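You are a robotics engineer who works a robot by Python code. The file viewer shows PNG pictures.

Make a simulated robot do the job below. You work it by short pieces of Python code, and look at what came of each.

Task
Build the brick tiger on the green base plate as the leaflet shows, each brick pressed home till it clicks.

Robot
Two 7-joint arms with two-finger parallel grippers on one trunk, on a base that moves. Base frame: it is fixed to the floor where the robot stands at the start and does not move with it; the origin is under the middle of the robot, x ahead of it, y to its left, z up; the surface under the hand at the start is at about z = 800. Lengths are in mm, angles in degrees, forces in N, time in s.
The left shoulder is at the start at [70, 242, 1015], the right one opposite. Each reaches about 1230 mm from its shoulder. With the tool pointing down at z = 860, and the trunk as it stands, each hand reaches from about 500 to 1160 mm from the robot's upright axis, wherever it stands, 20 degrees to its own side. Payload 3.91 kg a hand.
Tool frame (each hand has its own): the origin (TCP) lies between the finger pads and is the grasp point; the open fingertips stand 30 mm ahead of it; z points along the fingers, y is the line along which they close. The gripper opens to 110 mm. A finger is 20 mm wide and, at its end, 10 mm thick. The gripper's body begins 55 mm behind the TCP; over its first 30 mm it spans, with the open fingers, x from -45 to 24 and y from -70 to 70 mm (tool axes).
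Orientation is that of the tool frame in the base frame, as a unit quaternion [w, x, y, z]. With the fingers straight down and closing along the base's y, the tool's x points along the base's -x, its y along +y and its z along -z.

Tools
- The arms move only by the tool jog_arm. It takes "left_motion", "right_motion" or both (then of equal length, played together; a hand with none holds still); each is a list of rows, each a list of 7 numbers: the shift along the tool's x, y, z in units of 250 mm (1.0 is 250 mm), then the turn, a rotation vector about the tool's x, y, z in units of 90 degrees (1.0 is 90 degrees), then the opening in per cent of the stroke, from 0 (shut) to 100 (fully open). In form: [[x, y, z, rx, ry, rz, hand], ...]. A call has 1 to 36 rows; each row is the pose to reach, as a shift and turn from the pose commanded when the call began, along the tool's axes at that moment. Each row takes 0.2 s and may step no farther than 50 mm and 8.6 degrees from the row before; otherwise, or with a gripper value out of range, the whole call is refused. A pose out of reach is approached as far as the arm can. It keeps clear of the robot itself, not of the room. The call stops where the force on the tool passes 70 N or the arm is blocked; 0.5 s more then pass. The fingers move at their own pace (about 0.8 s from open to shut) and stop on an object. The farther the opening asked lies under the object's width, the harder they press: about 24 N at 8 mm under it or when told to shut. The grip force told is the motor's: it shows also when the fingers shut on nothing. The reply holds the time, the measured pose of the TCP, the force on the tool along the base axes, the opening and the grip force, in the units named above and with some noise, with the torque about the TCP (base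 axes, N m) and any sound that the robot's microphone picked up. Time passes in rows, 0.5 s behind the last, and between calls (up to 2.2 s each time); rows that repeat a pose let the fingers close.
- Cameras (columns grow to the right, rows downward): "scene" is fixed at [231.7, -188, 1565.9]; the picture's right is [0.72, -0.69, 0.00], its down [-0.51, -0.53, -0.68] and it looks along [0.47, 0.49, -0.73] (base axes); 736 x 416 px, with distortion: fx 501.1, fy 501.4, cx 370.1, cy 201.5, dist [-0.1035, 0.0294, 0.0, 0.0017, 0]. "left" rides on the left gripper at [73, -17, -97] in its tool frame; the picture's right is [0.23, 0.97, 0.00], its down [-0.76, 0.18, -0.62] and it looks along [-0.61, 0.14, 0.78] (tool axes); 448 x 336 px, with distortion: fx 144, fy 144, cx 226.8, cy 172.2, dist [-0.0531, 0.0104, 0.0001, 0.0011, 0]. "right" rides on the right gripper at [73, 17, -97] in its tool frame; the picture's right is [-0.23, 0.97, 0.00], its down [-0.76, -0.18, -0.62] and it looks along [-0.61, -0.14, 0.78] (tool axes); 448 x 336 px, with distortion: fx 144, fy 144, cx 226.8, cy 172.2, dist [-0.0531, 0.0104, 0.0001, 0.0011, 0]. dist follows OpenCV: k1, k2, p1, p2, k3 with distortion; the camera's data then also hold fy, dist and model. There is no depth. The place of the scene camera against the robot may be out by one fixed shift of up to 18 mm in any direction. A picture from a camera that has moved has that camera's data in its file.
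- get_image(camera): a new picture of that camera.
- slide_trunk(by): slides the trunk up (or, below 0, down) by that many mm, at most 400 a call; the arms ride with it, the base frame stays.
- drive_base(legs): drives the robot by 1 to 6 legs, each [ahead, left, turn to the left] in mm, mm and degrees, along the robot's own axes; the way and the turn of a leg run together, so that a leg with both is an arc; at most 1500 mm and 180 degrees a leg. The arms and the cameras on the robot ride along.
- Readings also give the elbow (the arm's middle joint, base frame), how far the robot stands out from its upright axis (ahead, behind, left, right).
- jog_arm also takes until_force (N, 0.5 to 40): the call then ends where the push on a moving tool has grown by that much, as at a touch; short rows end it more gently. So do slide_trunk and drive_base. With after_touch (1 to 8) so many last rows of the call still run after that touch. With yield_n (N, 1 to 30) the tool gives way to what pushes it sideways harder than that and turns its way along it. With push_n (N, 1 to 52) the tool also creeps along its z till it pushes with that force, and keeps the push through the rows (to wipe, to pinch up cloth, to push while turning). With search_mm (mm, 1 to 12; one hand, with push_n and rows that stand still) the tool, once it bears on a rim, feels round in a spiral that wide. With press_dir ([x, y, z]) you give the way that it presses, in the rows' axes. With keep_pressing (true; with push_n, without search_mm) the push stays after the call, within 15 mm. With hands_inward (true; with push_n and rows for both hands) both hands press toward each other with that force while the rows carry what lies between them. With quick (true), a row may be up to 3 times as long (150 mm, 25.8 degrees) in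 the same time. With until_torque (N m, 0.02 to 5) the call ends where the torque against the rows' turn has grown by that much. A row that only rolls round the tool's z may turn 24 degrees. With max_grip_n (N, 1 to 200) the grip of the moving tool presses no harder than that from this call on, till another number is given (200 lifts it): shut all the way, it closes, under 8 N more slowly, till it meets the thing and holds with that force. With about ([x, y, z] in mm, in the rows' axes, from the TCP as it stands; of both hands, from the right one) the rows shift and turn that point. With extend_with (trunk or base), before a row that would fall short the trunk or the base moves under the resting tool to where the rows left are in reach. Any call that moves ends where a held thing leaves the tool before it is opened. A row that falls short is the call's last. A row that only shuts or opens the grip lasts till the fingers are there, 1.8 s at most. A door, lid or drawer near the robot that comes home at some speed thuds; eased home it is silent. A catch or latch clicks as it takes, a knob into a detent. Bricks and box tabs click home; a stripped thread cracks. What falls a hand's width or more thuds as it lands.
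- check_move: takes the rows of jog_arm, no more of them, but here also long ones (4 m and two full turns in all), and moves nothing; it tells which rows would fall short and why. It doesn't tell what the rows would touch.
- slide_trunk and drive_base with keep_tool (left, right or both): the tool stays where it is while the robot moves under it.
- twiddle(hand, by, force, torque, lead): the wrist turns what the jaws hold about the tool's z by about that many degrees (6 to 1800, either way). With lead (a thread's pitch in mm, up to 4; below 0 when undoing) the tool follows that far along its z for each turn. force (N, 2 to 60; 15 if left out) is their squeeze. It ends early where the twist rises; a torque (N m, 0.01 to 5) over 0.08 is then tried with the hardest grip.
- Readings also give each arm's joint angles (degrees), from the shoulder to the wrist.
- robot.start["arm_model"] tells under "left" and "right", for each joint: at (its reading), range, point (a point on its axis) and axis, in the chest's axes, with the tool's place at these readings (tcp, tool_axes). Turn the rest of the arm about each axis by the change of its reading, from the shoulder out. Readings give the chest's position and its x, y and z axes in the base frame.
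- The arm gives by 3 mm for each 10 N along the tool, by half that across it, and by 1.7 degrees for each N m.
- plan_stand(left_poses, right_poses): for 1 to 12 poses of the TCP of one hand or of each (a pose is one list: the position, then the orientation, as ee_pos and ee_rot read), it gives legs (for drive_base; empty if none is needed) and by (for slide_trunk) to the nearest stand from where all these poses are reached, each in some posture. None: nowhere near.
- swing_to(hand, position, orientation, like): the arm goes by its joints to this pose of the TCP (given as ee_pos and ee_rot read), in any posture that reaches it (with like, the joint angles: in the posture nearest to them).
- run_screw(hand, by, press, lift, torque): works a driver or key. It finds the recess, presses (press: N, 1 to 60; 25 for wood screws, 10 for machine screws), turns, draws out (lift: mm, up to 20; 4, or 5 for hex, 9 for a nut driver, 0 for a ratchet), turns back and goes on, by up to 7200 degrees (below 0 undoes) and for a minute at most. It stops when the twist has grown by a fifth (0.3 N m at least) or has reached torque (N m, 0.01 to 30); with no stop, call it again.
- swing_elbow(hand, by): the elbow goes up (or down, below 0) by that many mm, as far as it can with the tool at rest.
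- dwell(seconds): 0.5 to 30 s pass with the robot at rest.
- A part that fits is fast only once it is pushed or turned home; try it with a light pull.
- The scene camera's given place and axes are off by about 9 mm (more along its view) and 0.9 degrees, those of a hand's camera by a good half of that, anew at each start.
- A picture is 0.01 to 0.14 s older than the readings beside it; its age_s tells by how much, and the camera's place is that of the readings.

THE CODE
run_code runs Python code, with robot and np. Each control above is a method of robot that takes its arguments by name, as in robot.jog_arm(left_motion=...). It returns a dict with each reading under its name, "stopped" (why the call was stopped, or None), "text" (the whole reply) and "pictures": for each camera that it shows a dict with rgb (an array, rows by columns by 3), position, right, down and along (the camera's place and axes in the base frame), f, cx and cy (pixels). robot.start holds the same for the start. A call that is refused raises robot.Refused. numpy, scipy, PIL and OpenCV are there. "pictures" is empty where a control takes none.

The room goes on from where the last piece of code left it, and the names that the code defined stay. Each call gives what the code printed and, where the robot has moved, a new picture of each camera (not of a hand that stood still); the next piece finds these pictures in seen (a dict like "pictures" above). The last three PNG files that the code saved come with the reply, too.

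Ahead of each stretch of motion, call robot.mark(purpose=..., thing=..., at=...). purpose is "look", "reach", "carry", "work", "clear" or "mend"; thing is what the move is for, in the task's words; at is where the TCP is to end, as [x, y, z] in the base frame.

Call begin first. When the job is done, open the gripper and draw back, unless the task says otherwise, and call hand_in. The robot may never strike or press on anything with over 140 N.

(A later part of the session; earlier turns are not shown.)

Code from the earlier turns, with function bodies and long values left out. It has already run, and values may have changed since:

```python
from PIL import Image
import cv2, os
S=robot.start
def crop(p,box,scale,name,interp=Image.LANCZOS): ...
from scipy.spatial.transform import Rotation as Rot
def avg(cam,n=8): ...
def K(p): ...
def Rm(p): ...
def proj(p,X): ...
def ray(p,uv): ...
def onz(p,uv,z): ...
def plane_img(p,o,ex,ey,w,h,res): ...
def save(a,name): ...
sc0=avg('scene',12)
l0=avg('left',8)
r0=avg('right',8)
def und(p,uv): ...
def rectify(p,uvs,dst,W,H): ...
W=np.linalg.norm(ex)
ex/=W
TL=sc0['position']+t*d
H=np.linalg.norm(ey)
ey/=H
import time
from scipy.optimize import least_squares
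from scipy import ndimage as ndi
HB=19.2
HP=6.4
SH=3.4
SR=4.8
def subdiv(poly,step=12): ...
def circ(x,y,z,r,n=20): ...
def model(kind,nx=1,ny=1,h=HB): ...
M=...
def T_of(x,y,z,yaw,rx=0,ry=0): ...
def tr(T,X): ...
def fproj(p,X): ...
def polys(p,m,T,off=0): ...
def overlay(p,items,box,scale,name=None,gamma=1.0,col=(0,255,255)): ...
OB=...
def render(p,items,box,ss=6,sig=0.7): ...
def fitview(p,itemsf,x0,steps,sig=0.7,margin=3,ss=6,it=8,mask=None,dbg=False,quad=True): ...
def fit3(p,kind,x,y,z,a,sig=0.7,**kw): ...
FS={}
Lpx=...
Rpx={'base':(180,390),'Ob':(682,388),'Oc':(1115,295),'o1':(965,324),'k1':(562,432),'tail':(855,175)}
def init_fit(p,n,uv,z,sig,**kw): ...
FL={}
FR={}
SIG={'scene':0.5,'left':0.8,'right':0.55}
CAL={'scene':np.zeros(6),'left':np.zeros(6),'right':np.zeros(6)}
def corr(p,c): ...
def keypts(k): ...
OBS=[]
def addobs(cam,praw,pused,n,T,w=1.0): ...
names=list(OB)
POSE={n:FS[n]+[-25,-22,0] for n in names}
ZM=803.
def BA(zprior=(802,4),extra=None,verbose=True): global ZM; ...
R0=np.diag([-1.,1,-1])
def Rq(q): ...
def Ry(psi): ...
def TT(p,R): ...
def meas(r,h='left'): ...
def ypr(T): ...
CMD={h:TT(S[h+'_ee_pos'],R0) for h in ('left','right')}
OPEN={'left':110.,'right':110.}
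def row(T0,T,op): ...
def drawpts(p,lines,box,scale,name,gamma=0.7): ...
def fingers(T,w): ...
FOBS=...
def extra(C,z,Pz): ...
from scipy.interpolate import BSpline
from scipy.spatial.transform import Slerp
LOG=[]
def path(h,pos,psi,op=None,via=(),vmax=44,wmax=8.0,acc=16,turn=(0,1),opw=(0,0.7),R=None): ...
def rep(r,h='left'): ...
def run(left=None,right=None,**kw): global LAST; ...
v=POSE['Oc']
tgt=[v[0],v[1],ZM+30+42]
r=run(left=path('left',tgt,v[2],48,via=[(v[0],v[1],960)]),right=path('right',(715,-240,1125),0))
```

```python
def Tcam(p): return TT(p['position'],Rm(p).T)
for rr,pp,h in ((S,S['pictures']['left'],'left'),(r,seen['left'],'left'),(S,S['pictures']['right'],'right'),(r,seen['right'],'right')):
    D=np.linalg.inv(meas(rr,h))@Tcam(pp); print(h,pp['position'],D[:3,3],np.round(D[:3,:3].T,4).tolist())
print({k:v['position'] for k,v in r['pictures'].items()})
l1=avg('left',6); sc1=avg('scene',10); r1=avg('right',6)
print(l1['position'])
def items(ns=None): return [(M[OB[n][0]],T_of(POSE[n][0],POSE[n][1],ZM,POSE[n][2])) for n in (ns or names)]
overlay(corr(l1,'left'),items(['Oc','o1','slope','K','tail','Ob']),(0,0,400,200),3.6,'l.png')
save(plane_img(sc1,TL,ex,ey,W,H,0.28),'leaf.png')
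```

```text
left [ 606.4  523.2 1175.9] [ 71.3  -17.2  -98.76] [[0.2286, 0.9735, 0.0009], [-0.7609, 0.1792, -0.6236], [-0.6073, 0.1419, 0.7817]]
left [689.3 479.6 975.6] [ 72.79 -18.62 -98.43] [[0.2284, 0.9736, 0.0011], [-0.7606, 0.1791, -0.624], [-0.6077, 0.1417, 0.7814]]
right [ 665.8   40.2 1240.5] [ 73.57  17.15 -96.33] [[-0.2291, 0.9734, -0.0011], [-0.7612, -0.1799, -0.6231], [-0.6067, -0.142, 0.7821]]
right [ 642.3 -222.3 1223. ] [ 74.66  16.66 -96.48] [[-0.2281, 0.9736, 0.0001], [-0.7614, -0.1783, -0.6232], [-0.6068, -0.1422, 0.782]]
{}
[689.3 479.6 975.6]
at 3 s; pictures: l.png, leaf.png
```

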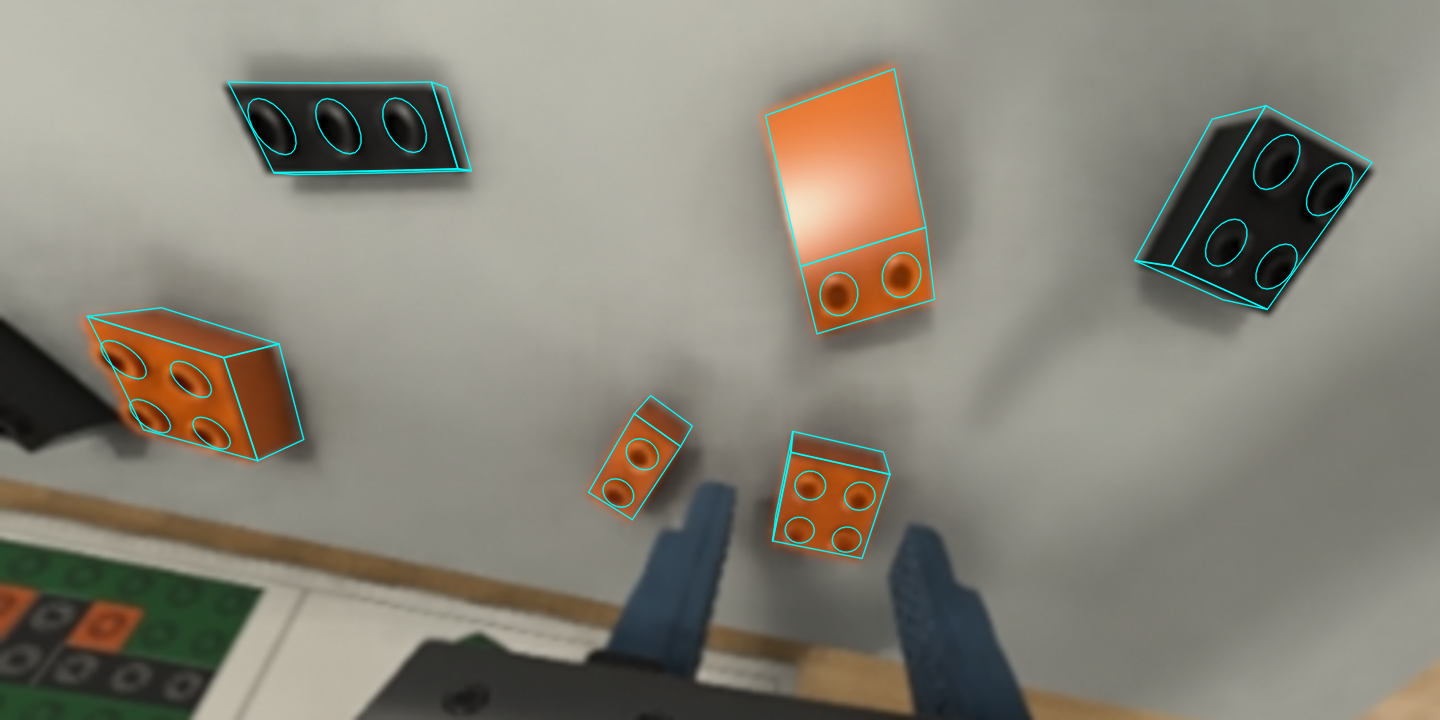

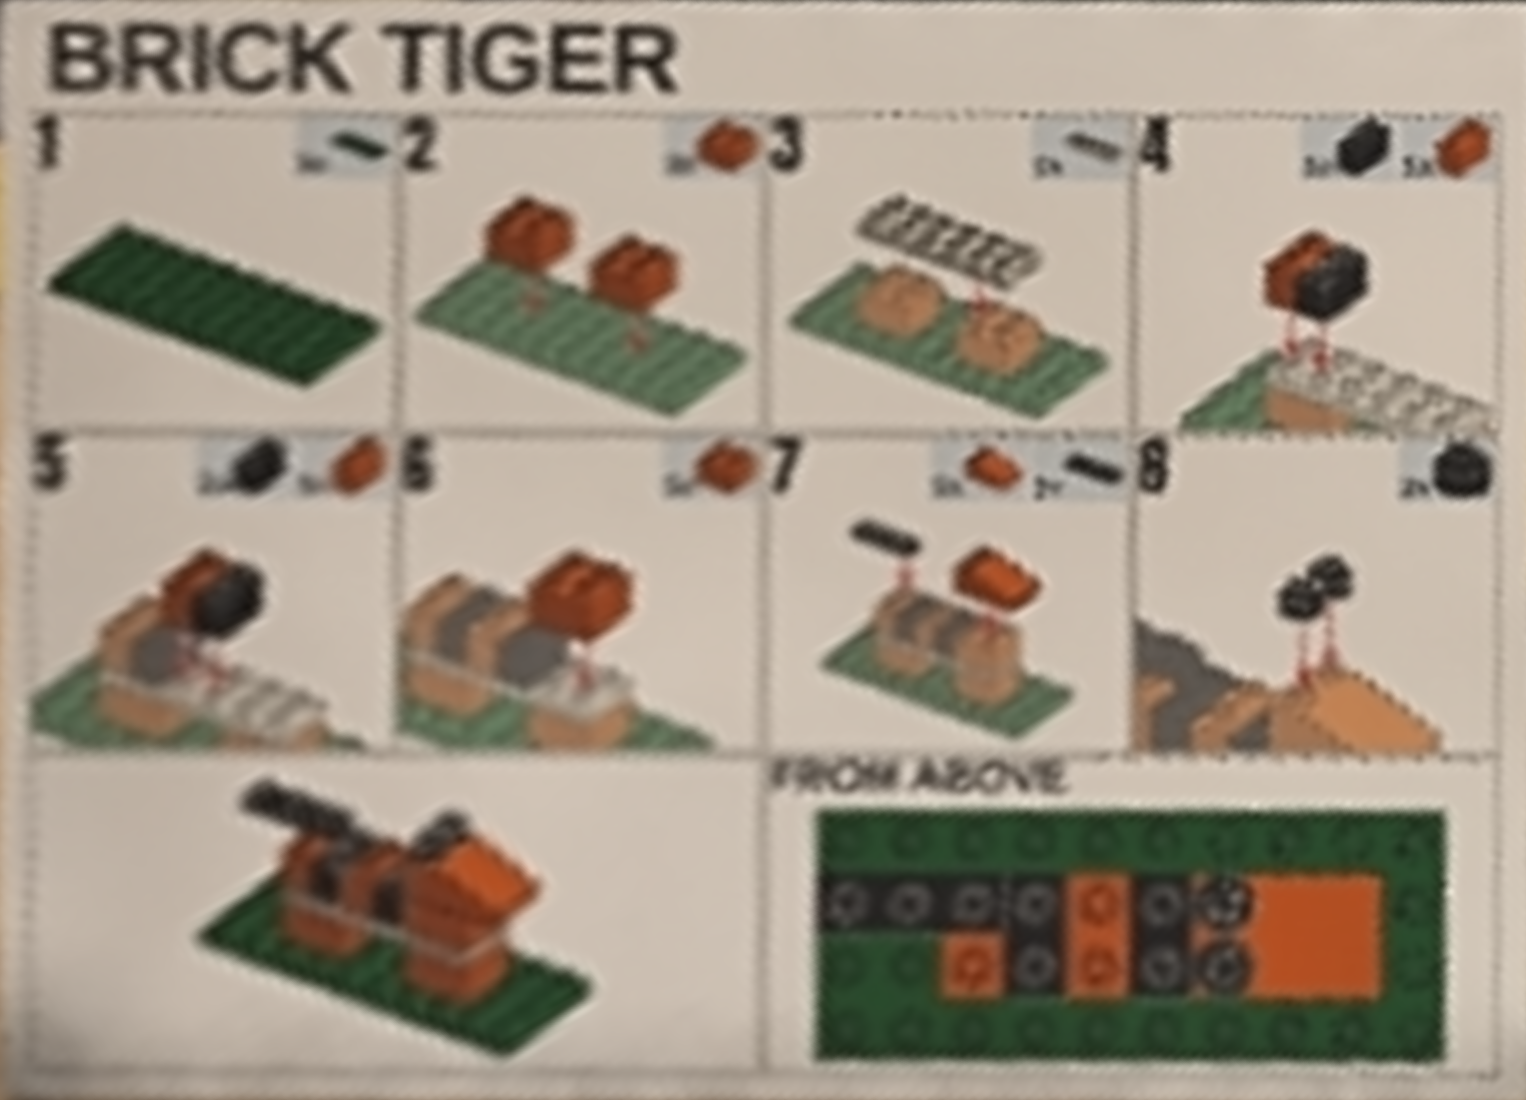

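```python
RI=3.1
def polys(p,m,T,off=0):
    c=(p['position']-T[:3,3])@T[:3,:3]; out=[]
    for pts,n,l in m['F']:
        if (c-pts[0])@n>0: out.append((fproj(p,tr(T,pts)),l+off))
    if m['C']:
        if 'CP' not in m: m['CP']=np.array([np.r_[circ(x,y,z0,r),circ(x,y,z1,r),circ(x,y,z1,RI)] for x,y,z0,z1,r,l in m['C']])
        U=fproj(p,tr(T,m['CP']))
        order=sorted(range(len(m['C'])),key=lambda i:(m['C'][i][2],-np.hypot(m['C'][i][0]-c[0],m['C'][i][1]-c[1])))
        for i in order:
            l=m['C'][i][5]
            out.append((cv2.convexHull(U[i][:40].astype(np.float32))[:,0].astype(float),l+off))
            if l==6: out.append((U[i][20:40],(2 if m['kind']=='round' else 1)+off)); out.append((U[i][40:],7+off))
            else: out.append((U[i][20:40],l+1+off))
    return out
def remodel():
    M.update({'2x2':model('box',2,2,HB),'1x2':model('box',2,1,HB),'base':model('box',10,4,HP),'2x6':model('box',6,2,HP),'2x4':model('box',4,2,HP),'1x3':model('box',3,1,HP),'slope':model('slope',3,2,HB),'eye':model('round',1,1,HP)})
remodel()
q=corr(l1,'left')
def dims(v,kind,nx,ny):
    global SH,SR
    SH,SR=v[4],v[5]; return [(model(kind,nx,ny,v[3]),T_of(v[0],v[1],ZM,v[2]))]
for n,a in (('Ob',('box',2,2)),('K',('box',2,2)),('tail',('box',3,1)),('Oc',('box',2,2))):
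    print(n,fitview(q,lambda v:dims(v,*a),list(POSE[n])+[M[OB[n][0]]['h'],3.8,4.8],[.3,.3,.7,.3,.3,.3],0.8,it=15))
SH,SR=3.6,4.8
overlay(q,[],(15,75,95,140),14,'a.png',gamma=0.8); overlay(q,[],(160,110,300,210),10,'b.png',gamma=0.7); overlay(q,[],(55,10,140,60),14,'c.png',gamma=0.5);
```

```text
Ob (array([760.97, 299.57,  -9.18,  18.43,   4.72,   5.04]), np.float64(11.930796237665618))
K (array([668.17, 590.47,  -6.  ,  18.65,   3.91,   4.9 ]), np.float64(5.356555232154103))
tail (array([691.1 , 363.17,  99.33,   6.19,   4.17,   4.94]), np.float64(8.719474764966256))
Oc (array([765.65, 497.98,  -3.1 ,  17.89,   5.74,   5.22]), np.float64(7.443568266929163))
at 3 s; pictures: a.png, b.png, c.png
```

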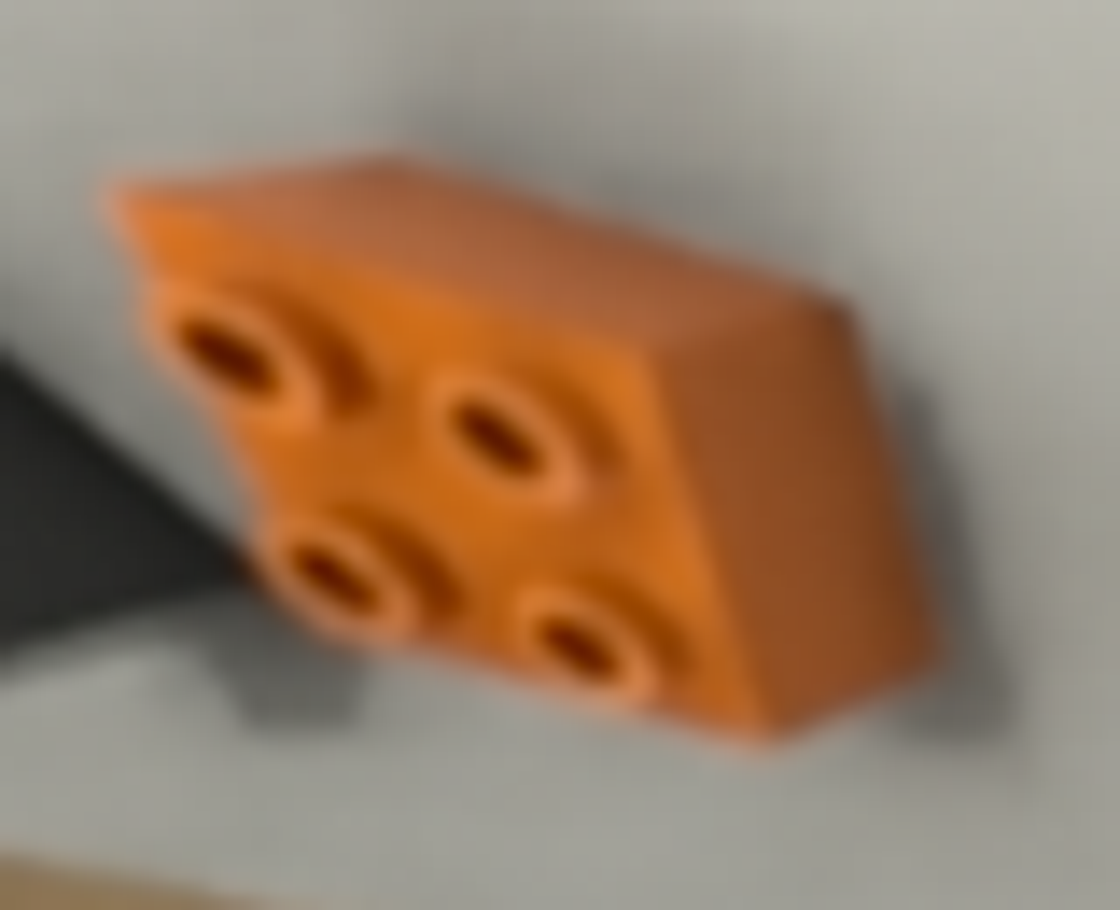

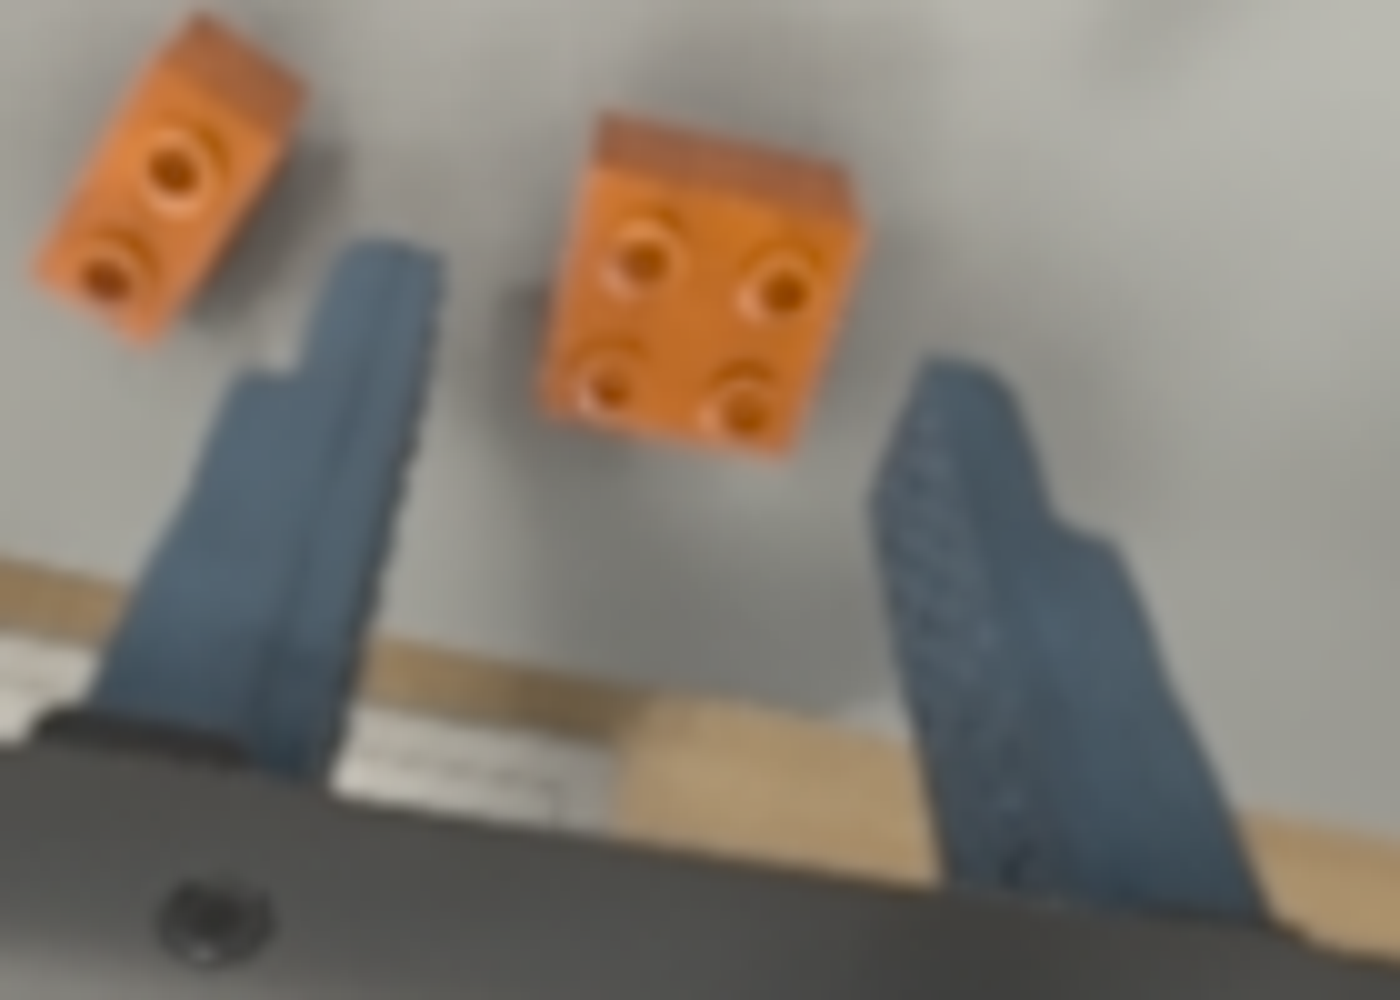

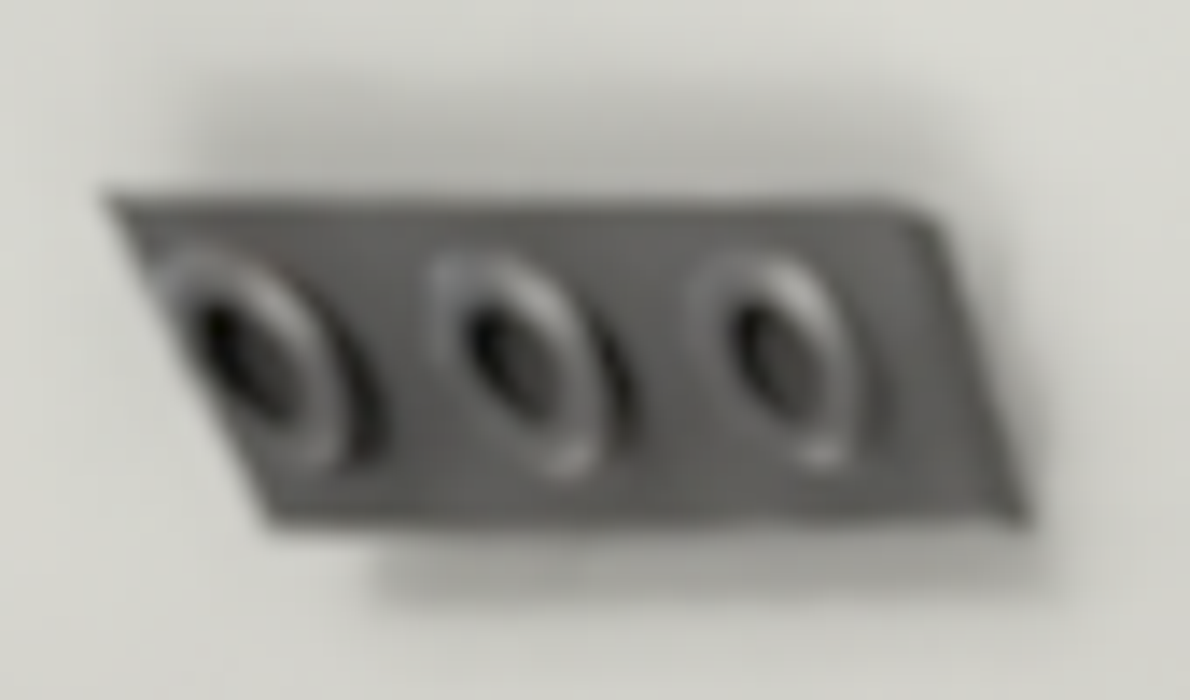

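```python
SH,SR,RI=4.2,4.8,2.8
def polys(p,m,T,off=0):
    c=(p['position']-T[:3,3])@T[:3,:3]; out=[]
    for pts,n,l in m['F']:
        if m['kind']=='slope': l={8:3,3:2}.get(l,l)
        if (c-pts[0])@n>0: out.append((fproj(p,tr(T,pts)),l+off))
    if m['C']:
        if 'CP' not in m: m['CP']=np.array([np.r_[circ(x,y,z0,r),circ(x,y,z1,r),circ(x,y,z1,RI)] for x,y,z0,z1,r,l in m['C']])
        U=fproj(p,tr(T,m['CP']))
        order=sorted(range(len(m['C'])),key=lambda i:(m['C'][i][2],-np.hypot(m['C'][i][0]-c[0],m['C'][i][1]-c[1])))
        for i in order:
            l=m['C'][i][5]
            out.append((cv2.convexHull(U[i][:40].astype(np.float32))[:,0].astype(float),l+off))
            if l==6: out.append((U[i][20:40],8+off)); out.append((U[i][40:],7+off))
            else: out.append((U[i][20:40],l+1+off))
    return out
def overlay(p,items,box,scale,name=None,gamma=1.0,col=(0,255,255),lines=()):
    box=[int(v) for v in box]
    im=255*(np.clip(np.asarray(p['rgb'],float),0,255)/255)**gamma
    im=np.array(Image.fromarray(im.astype(np.uint8)).crop(box).resize((int((box[2]-box[0])*scale),int((box[3]-box[1])*scale)),Image.BICUBIC))
    E=np.zeros(im.shape[:2],np.uint8)
    for m,T in items:
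        for uv,l in polys(p,m,T):
            q=np.round(((uv+.5-box[:2])*scale-.5)*16).astype(np.int32)
            if l!=7: cv2.fillPoly(E,[q],0,cv2.LINE_8,4)
            if l not in (6,7): cv2.polylines(E,[q],True,255,1,cv2.LINE_AA,4)
    for X in lines:
        cv2.polylines(E,[np.round(((fproj(p,np.array(X,float))+.5-box[:2])*scale-.5)*16).astype(np.int32)],True,255,1,cv2.LINE_AA,4)
    a=E[...,None]/255.; im=(im*(1-a)+a*np.array(col)).astype(np.uint8)
    if name: save(im,name)
    return im
remodel()
def orth(A): u,s,vt=np.linalg.svd(np.array(A)); return u@vt
MOUNT={'left':TT((73,-17.2,-97),orth([[0.2286,0.9735,0.0],[-0.7612,0.1788,-0.6234],[-0.6069,0.1425,0.7819]]).T),
       'right':TT((73,17.2,-97),orth([[-0.2286,0.9735,0.0],[-0.7612,-0.1788,-0.6234],[-0.6069,-0.1425,0.7819]]).T)}
def tcp(praw,h='left'): return Tcam(praw)@np.linalg.inv(MOUNT[h])
for p,h in ((l0,'left'),(l1,'left'),(r0,'right'),(r1,'right')): print(h,tcp(p,h)[:3,3],ypr(tcp(p,h)))
FOBS=[('left',l0,tr(tcp(l0),[(10,-55,30),(-10,-55,30),(10,55,30),(-10,55,30)]),np.array([(433,114),(432,224),(1082,250),(1036,338)])/6-.5+[100,110]),
('right',r0,tr(tcp(r0,'right'),[(10,-55,30),(-10,-55,30),(10,55,30),(-10,55,30)]),np.array([(310,272),(357,357),(975,130),(971,240)])/6-.5+[120,110]),
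('left',l1,tr(tcp(l1),[(10,-23.8,30),(10,23.8,30),(-10,23.8,30)]),np.array([(445,252),(926,350),(870,492)])/10-.5+[160,110])]
OBS=[]
def observe(cam,praw,ns,w=1.0):
    q=corr(praw,cam)
    for n in ns:
        v,e=fit3(q,OB[n][0],POSE[n][0],POSE[n][1],ZM,POSE[n][2],SIG[cam],it=12)
        addobs(cam,praw,q,n,T_of(v[0],v[1],ZM,v[2]),w*(0.3 if n=='slope' and cam=='left' else 1))
observe('scene',sc0,names); observe('left',l0,list(Lpx)); observe('right',r0,list(Rpx)); observe('right',r1,['base','k1']); observe('left',l1,['Oc','o1','slope','K','tail','Ob'],0.7)
BA(extra=extra)
```

```text
left [ 679.25  540.33 1078.78] [-0.    0.09 -0.04]
left [763.14 493.37 878.69] [-2.76 -0.05  0.07]
right [ 738.82   23.02 1143.51] [ 0.08  0.01 -0.05]
right [ 715.13 -239.51 1125.87] [ 0.15  0.13 -0.12]
scene base [ 0. -0.] 0.06
scene Oa [-0.01 -0.06] -0.21
scene Ob [0.05 0.04] 0.15
scene Oc [-0.11 -0.12] -1.73
scene o1 [0.08 0.03] 0.14
scene k1 [-0.    0.04] -0.03
scene slope [-0.04  0.2 ] -0.49
scene K [ 0.06 -0.05] -0.83
scene tail [-0.05 -0.05] -0.09
scene w4 [-0. -0.] -0.0
scene w2 [-0. -0.] 0.0
scene w6 [ 0. -0.] 0.0
scene o2 [0. 0.] 0.0
scene k2 [-0. -0.] 0.0
scene e1 [-0. -0.] 0
scene e2 [0.02 0.01] 0
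left Oa [-0.04 -0.01] 0.12
left Ob [-0.16 -0.08] 0.6
left Oc [-0.1  -0.09] 1.16
left o1 [-0.03 -0.07] 2.97
left k1 [ 0.13 -0.18] -0.53
left slope [0.23 1.32] 0.39
left K [0.22 0.39] 0.28
left tail [-0.11  0.16] 0.3
left e2 [ 0.01 -0.  ] 0
right base [-0.02  0.06] 0.0
right Ob [ 0.01 -0.05] 0.15
right Oc [-0.07  0.03] 0.43
right o1 [ 0.03 -0.11] -0.85
right k1 [0.06 0.08] -0.21
right tail [0.19 0.06] 0.19
right base [ 0.02 -0.05] -0.05
right k1 [-0.09  0.  ] 1.3
left Oc [0.06 0.02] -0.25
left o1 [0.03 0.15] 0.04
left slope [0.14 0.32] 0.64
left K [-0.14 -0.31] 0.07
left tail [-0.1  -0.06] -0.17
left Ob [0.19 0.02] -0.34
scene [-4.16 13.38  2.46 -0.35 -0.01  0.49] [3.12 2.69 1.65 0.15 0.17 0.08]
left [ 0.27  2.51 -1.02 -0.43 -0.06  0.48] [0.28 0.31 0.69 0.06 0.05 0.08]
right [ 1.64 -0.99  1.74 -0.33 -0.14  0.33] [0.41 0.49 0.76 0.11 0.08 0.05]
zm 806.0329322430479 0.7048957383002341
base [713.7   53.76  -5.4 ] [0.51 0.38 0.15]
Oa [626.68 316.85  -8.08] [0.49 0.45 0.69]
Ob [761.09 301.69  -9.61] [0.46 0.34 0.55]
Oc [767.08 497.4   -3.06] [0.46 0.32 0.6 ]
o1 [763.89 434.68 -29.23] [0.45 0.3  0.61]
k1 [770.57 244.49  30.49] [0.48 0.36 0.71]
slope [688.96 488.88 205.5 ] [0.53 0.48 0.8 ]
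K [671.43 588.41  -6.38] [0.46 0.44 0.45]
tail [692.59 364.83  99.12] [0.42 0.33 0.33]
w4 [573.81 248.48  87.22] [0.63 0.62 0.58]
w2 [515.19 270.97  82.26] [0.67 0.74 1.18]
w6 [514.97  90.23  47.01] [0.8  0.65 0.35]
o2 [511.54 365.45  48.84] [0.63 0.76 1.33]
k2 [507.37 444.    78.16] [0.61 0.78 1.45]
e1 [521.06 486.05   0.  ] [0.6  0.75 1.  ]
e2 [525.98 557.36  -0.  ] [0.49 0.53 0.71]
at 3 s; pictures: none, as the robot has not moved
```

```python
def look(n=5):
    global LP,LQ,TC
    LP=avg('left',n); LQ=corr(LP,'left'); TC=tcp(LP)
    print('cam tcp',TC[:3,3],ypr(TC),'minus cmd',TC[:3,3]-CMD['left'][:3,3],'minus ee',TC[:3,3]-np.array(LAST['left_ee_pos']))
    return LP
def sync(): CMD['left']=TC.copy()
look(); sync()
v=POSE['Oc']
w=path('left',(v[0],v[1],ZM+37.5),v[2],48,via=[(v[0],v[1],ZM+62)],acc=8)
r=run(left=w+[(w[-1][0],0)])
l2=look()
```

```text
cam tcp [763.14 493.37 878.69] [-2.76 -0.05  0.07] minus cmd [-1.08 -4.89  4.08] minus ee [ 0.24 -1.53  1.49]
t 5.4 left pos [768.6 501.2 839.8] ypr [-2.75  0.23 -0.01] cmd [767.08 497.4  843.53] [-3.06  0.    0.  ] F [-0.5, -0.8, 0.1] Tq [0.01, -0.01, -0.01] w 31.2 grip 24.2 stopped None
    left joints allow a turn about the tool's z of: [200.0, -140.0]
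cam tcp [769.56 500.16 842.77] [-2.79  0.17 -0.05] minus cmd [ 2.48  2.75 -0.76] minus ee [ 0.96 -1.04  2.97]
at 5 s; pictures: scene, left
```

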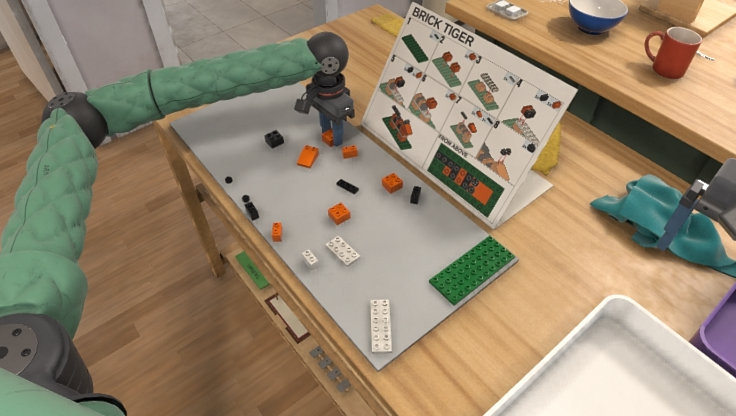

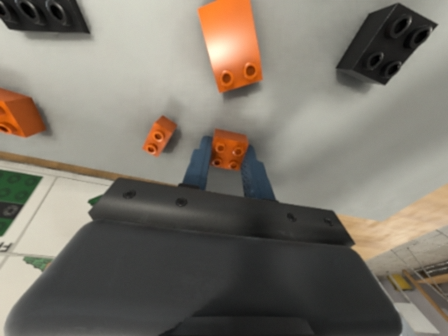

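```python
observe('left',l2,['o1','slope','K'],0.6)
def vkey(p): return tuple(np.round(p['position'],2))
VOFF={}
def shifted(p,d):
    q={k:v for k,v in p.items() if k!='_R'}; q['position']=p['position']+d[:3]
    R=Rm(p)@Rot.from_rotvec(np.radians(d[3:])).as_matrix().T
    q['right'],q['down'],q['along']=R; return q
def BA(zprior=(803,4),extra=None,verbose=True,st=1.0,sr=0.05):
    global ZM
    cams=list(CAL); vs=list(dict.fromkeys((o[0],vkey(o[1])) for o in OBS if o[0]!='scene')); N=19+3*len(names)
    def unpack(x): return {c:x[6*i:6*i+6] for i,c in enumerate(cams)},x[18],{n:x[19+3*i:22+3*i] for i,n in enumerate(names)},{k:x[N+6*i:N+6*i+6] for i,k in enumerate(vs)}
    def f(x,show=False):
        C,z,Pz,V=unpack(x); r=[]; cache={}
        for cam,p,n,uv,w in OBS:
            key=(cam,vkey(p))
            if key not in cache: cache[key]=corr(shifted(p,V[key]) if cam!='scene' else p,C[cam])
            q=cache[key]; k=OB[n][0]; kp=keypts(k); v=Pz[n]
            e=fproj(q,np.array([v[0],v[1],z+kp[0,2]]))-uv[0]
            r+=list(e/0.15*w); da=0
            if k!='eye':
                X=onz(q,uv,z+kp[0,2]); d=X[1]-X[2]; d2=X[3]-X[4]; d=d[:2]*M[k]['a']+np.array([d2[1],-d2[0]])*M[k]['b']
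                da=(np.degrees(np.arctan2(d[1],d[0]))-v[2]+180)%360-180
                r.append(np.radians(da)*np.linalg.norm(uv[1]-uv[2])/0.3*w)
            else: r.append(v[2])
            if show and np.abs(e).max()>0.2: print(cam,n,e,round(da,2))
        r+=list(C['scene']/[14,14,16,.9,.9,.9])+list(C['left']/[3,3,4,.45,.45,.45])+list(C['right']/[3,3,4,.45,.45,.45])+[(z-zprior[0])/zprior[1]]
        for k in vs: r+=list(V[k]/[st,st,st,sr,sr,sr])
        if extra: r+=list(extra(C,z,Pz))
        return np.array(r)
    x0=np.concatenate([CAL[c] for c in cams]+[[ZM]]+[POSE[n] for n in names]+[VOFF.get(k,np.zeros(6)) for k in vs])
    s=least_squares(f,x0,loss='soft_l1',f_scale=2,max_nfev=15)
    C,ZM,Pz,V=unpack(s.x); CAL.update(C); POSE.update(Pz); VOFF.update(V)
    sd=np.sqrt(np.diag(np.linalg.pinv(s.jac.T@s.jac))); Cs,zs,Ps,Vs=unpack(sd)
    if verbose: f(s.x,True)
    for c in cams: print(c,CAL[c],Cs[c])
    print('zm',ZM,zs,'cost',s.cost)
    for k in vs: print(k[0],np.array(k[1]),V[k],Vs[k][:3])
    print({n:np.round(POSE[n],1).tolist() for n in names})
t=time.time()
BA(extra=extra,st=0.01,sr=0.001); BA(extra=extra); print(time.time()-t)
def inhand(kind,x0,w,free=(0,1,2,3),show=True,name='h.png'):
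    # brick pose in the level tool frame (x ahead, y left, z up from the TCP)
    Th=TC@TT((0,0,0),R0); x0=np.array(list(x0)+[0]*(6-len(x0)),float); free=list(free)
    def full(v): x=x0.copy(); x[free]=v; return x
    mk=np.ones(LP['rgb'].shape[:2],np.uint8)
    for s in (1,-1):
        X=tr(TC,[(a,s*b,c) for a in (10.5,-10.5) for b in (w/2,w/2+10) for c in (30.5,-30)])
        cv2.fillConvexPoly(mk,np.round(cv2.convexHull(fproj(LQ,X).astype(np.float32))[:,0]*16).astype(np.int32),0,cv2.LINE_8,4)
    mk=ndi.binary_erosion(mk>0,iterations=1)
    v,e=fitview(LQ,lambda v:[(M[kind],Th@T_of(*full(v)))],x0[free],np.array([.25,.25,.4,.6,1,1])[free],0.8,mask=mk,it=15,margin=2,quad=False)
    x=full(v); print('in hand',x,round(e,1))
    if show: overlay(LQ,[(M[kind],Th@T_of(*x))],(180,100,280,190),10,name,0.75,lines=fingers(TC,w))
    return x
LQ=corr(LP,'left')
x=inhand('2x2',(-2,0,-37,0),31.2)
```

```text
left slope [0.25 1.39] -0.24
left K [0.3  0.45] 0.07
right tail [0.21 0.03] 0.19
left o1 [0.11 0.51] 0.09
left slope [0.22 0.85] 0.03
left o1 [-0.01 -0.83] -0.12
left slope [ 0.09 -0.69] 1.18
left K [-0.29 -1.12] 0.15
scene [-4.04 13.39  2.94 -0.34 -0.02  0.51] [3.16 2.7  1.66 0.15 0.17 0.08]
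left [ 0.25  2.29 -1.02 -0.51 -0.06  0.48] [0.28 0.31 0.69 0.06 0.05 0.08]
right [ 1.67 -1.02  1.69 -0.34 -0.14  0.35] [0.42 0.49 0.77 0.12 0.08 0.05]
zm 806.1913242634238 0.697072777065047 cost 48.08567759653231
left [ 606.4  523.2 1175.9] [-0. -0.  0. -0.  0. -0.] [0.01 0.01 0.01]
right [ 665.8   40.2 1240.5] [ 0.  0.  0.  0. -0. -0.] [0.01 0.01 0.01]
right [ 642.3 -222.3 1223. ] [-0. -0. -0. -0.  0. -0.] [0.01 0.01 0.01]
left [689.3 479.6 975.6] [ 0.  0.  0.  0. -0.  0.] [0.01 0.01 0.01]
left [696.1 486.6 940. ] [-0. -0. -0. -0.  0.  0.] [0.01 0.01 0.01]
{'base': [713.8, 53.9, -5.4], 'Oa': [627.0, 317.1, -8.1], 'Ob': [761.2, 301.8, -9.6], 'Oc': [767.2, 497.4, -3.1], 'o1': [764.3, 434.8, -29.3], 'k1': [770.8, 244.6, 30.5], 'slope': [689.4, 489.0, 206.1], 'K': [671.8, 588.6, -6.2], 'tail': [692.7, 365.0, 99.1], 'w4': [574.1, 248.6, 87.2], 'w2': [515.5, 271.1, 82.2], 'w6': [515.2, 90.5, 47.0], 'o2': [511.9, 365.6, 48.8], 'k2': [507.7, 444.1, 78.1], 'e1': [521.4, 486.2, -0.0], 'e2': [526.4, 557.4, -0.0]}
scene slope [-0.01  0.24] -1.11
left slope [0.19 1.2 ] -0.28
left K [0.25 0.26] 0.07
left slope [0.13 0.26] 0.05
left slope [0.28 0.07] 1.18
scene [-2.8  13.36  1.96 -0.36 -0.09  0.47] [3.69 2.82 2.16 0.15 0.2  0.12]
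left [ 0.12  2.86 -0.82 -0.29  0.03  0.48] [0.44 0.61 0.74 0.21 0.14 0.13]
right [ 1.55 -1.06  1.69 -0.36 -0.15  0.24] [0.48 0.65 0.79 0.22 0.13 0.1 ]
zm 805.7612783243009 1.02754652971829 cost 30.347958093725723
left [ 606.4  523.2 1175.9] [ 0.46 -0.04  0.48  0.01  0.   -0.05] [0.83 0.72 0.72]
right [ 665.8   40.2 1240.5] [ 0.27  0.29  0.4   0.   -0.   -0.  ] [0.74 0.74 0.8 ]
right [ 642.3 -222.3 1223. ] [ 0.38  0.12  0.11  0.   -0.01 -0.01] [0.85 0.87 0.89]
left [689.3 479.6 975.6] [-0.11 -0.02 -0.16 -0.    0.    0.04] [0.65 0.59 0.63]
left [696.1 486.6 940. ] [-1.07 -0.33 -1.03 -0.01  0.    0.01] [0.7  0.62 0.68]
{'base': [714.0, 53.6, -5.3], 'Oa': [626.7, 316.7, -8.0], 'Ob': [761.2, 301.8, -9.5], 'Oc': [767.0, 497.6, -3.0], 'o1': [763.8, 434.8, -29.2], 'k1': [770.7, 244.4, 30.6], 'slope': [688.8, 488.9, 206.2], 'K': [671.2, 588.7, -6.2], 'tail': [692.6, 364.8, 99.2], 'w4': [573.9, 248.3, 87.3], 'w2': [515.2, 270.7, 82.3], 'w6': [515.2, 89.8, 47.1], 'o2': [511.5, 365.3, 48.9], 'k2': [507.2, 444.0, 78.2], 'e1': [520.8, 486.1, 0.0], 'e2': [525.7, 557.6, -0.0]}
7.9570701122283936
in hand [ -0.49   0.54 -36.92  -0.9    0.     0.  ] 12.4
at 5 s; pictures: h.png
```

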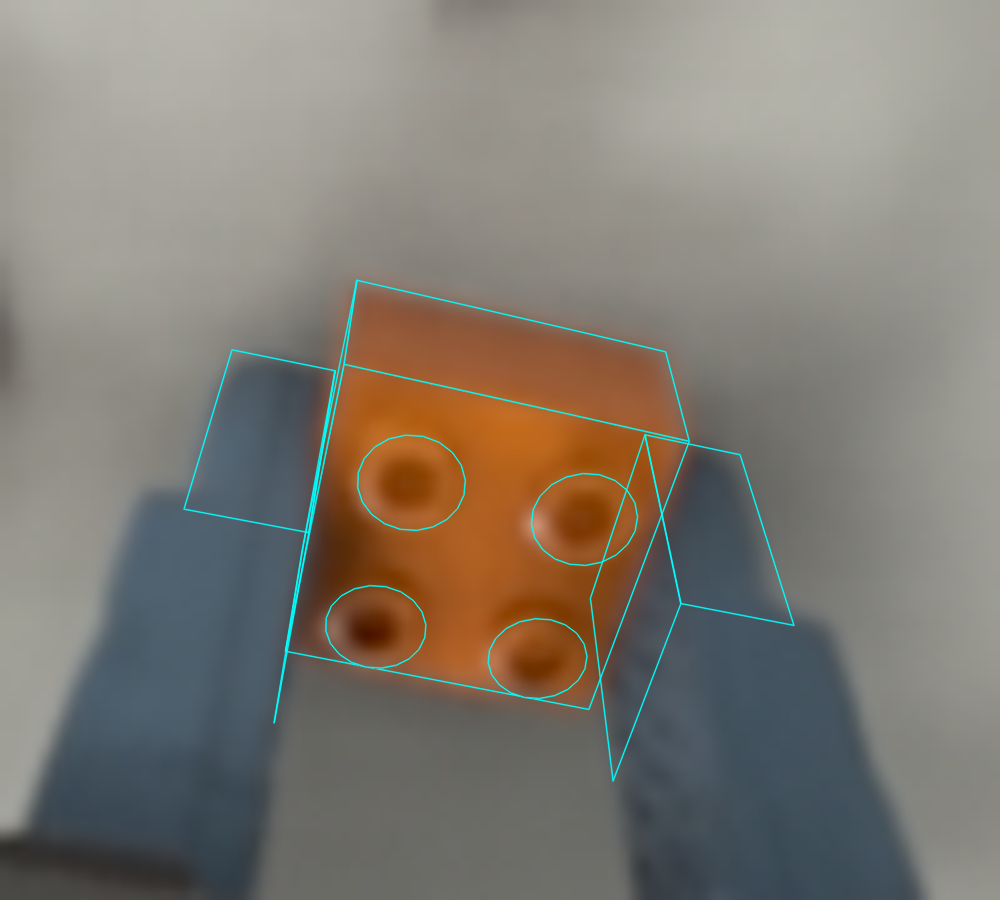

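```python
OFF=np.array([1.4,2.4,-1.8])   # actual minus commanded
BASE=T_of(POSE['base'][0],POSE['base'][1],ZM,POSE['base'][2])
Z1=HP; Z2=HP+HB; Z3=Z2+HP; Z4=Z3+HB; Z5=Z4+HB
GOAL={'Oc':(32,0,Z1,0),'Ob':(-32,0,Z1,0),'w6':(0,0,Z2,0),'o2':(40,0,Z3,90),'k1':(24,0,Z3,90),'o1':(8,0,Z3,90),'k2':(-8,0,Z3,90),'Oa':(-32,0,Z3,0),'slope':(-40,0,Z4,180),'tail':(56,-8,Z4,0),'e1':(-24,-8,Z5,0),'e2':(-24,8,Z5,0)}
DONE=[]
def fl(v): return [float(round(a,1)) for a in v]
def carry(pos,psi,lift=55,op=None,**kw):
    p0=CMD['left'][:3,3]; pos=np.array(pos,float); top=max(p0[2]+lift,pos[2]+30)
    d=pos-p0; d[2]=0; L=np.linalg.norm(d); d/=L; k=min(50,L/3)
    via=[np.r_[p0[:2],top],np.r_[(p0+d*k)[:2],top+4],np.r_[(pos-d*k)[:2],top+4],np.r_[pos[:2],top]]
    return path('left',pos,psi,op,via=via,**kw)
IH=np.array([-0.5,0.3,-36.5])
g=tr(BASE,GOAL['Oc'][:3])-IH
robot.mark(purpose='carry',thing='orange 2x2 brick (hind legs)',at=fl(g))
w=carry(g+[0,0,15]-OFF,POSE['base'][2],turn=(0.1,0.9),acc=13)
print(np.array([T[:3,3] for T,o in w]))
print(robot.check_move(left_motion=[row(CMD['left'],T,o) for T,o in w])['text'])
```

```text
[[767.08 497.29 850.74]
 [766.99 495.5  869.86]
 [766.33 482.08 897.18]
 [764.37 442.18 901.59]
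 [762.37 401.58 902.11]
 [760.38 360.97 902.37]
 [758.38 320.37 902.49]
 [756.38 279.76 902.53]
 [754.39 239.15 902.51]
 [752.39 198.55 902.42]
 [750.39 157.94 902.22]
 [748.4  117.34 901.82]
 [746.4   76.74 900.78]
 [745.2   52.23 887.65]
 [744.99  48.07 870.86]
 [744.98  47.88 865.46]]
every row is in reach
at 5 s; pictures: scene
```

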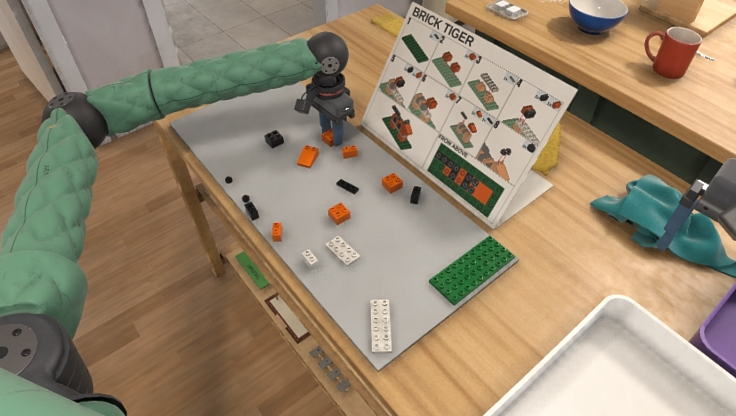

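```python
r=run(left=w)
l3=look()
def handmask(w,held=None,grow=2):
    mk=np.ones(LP['rgb'].shape[:2],np.uint8)
    def hull(uv): cv2.fillConvexPoly(mk,np.round(cv2.convexHull(uv.astype(np.float32))[:,0]*16).astype(np.int32),0,cv2.LINE_8,4)
    for s in (1,-1):
        hull(fproj(LQ,tr(TC,[(a,s*b,c) for a in (10.5,-10.5) for b in (w/2,w/2+10) for c in (30.5,-40)])))
        hull(fproj(LQ,tr(TC,[(a,s*b,c) for a in (11,-11) for b,c in ((w/2,3),(w/2+14,3),(w/2,-50),(w/2+19,-50))])))
    if held is not None: hull(np.concatenate([uv for uv,l in polys(LQ,held[0],held[1])]))
    cv2.fillPoly(mk,[np.array([(116,176),(331,208),(356,244),(420,335),(0,335),(0,320),(88,210)],np.int32)],0)
    return ndi.binary_erosion(mk>0,iterations=grow,border_value=1)
Th=TC@TT((0,0,0),R0)
mk=handmask(31.2,(M['2x2'],Th@T_of(*IH,0)))
v,e=fitview(LQ,lambda v:[(M['base'],T_of(*v))],[BASE[0,3],BASE[1,3],ZM,POSE['base'][2]],[.3,.3,.3,.2],0.8,mask=mk,it=15,ss=4); print(v,e)
v6,e=fitview(LQ,lambda v:[(M['base'],T_of(*v))],list(v)+[0,0],[.3,.3,.3,.2,.4,.3],0.8,mask=mk,it=15,ss=4); print(v6,e)
overlay(LQ,[(M['base'],T_of(*v)),(M['2x2'],Th@T_of(*IH,0))],(160,0,320,200),6,'a.png',0.8);
overlay(LQ,[],(160,0,320,200),6,'b.png',0.8);
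```

```text
t 9.7 left pos [746.7  49.4 863.3] ypr [-4.93  0.    0.  ] cmd [744.98  47.88 865.46] [-5.34  0.    0.  ] F [0.2, -0.4, -0.2] Tq [0.0, 0.0, 0.0] w 31.2 grip 24.2 stopped None
    left joints allow a turn about the tool's z of: [230.0, -110.0]
cam tcp [746.54  49.44 862.96] [-5.    0.15 -0.15] minus cmd [ 1.56  1.55 -2.5 ] minus ee [-0.16  0.04 -0.34]
[716.2   53.55 803.81  -5.73] 17.800315732881092
[716.19  53.55 803.89  -5.75  -0.04  -0.26] 17.776194764847062
at 10 s; pictures: scene, left, a.png, b.png
```

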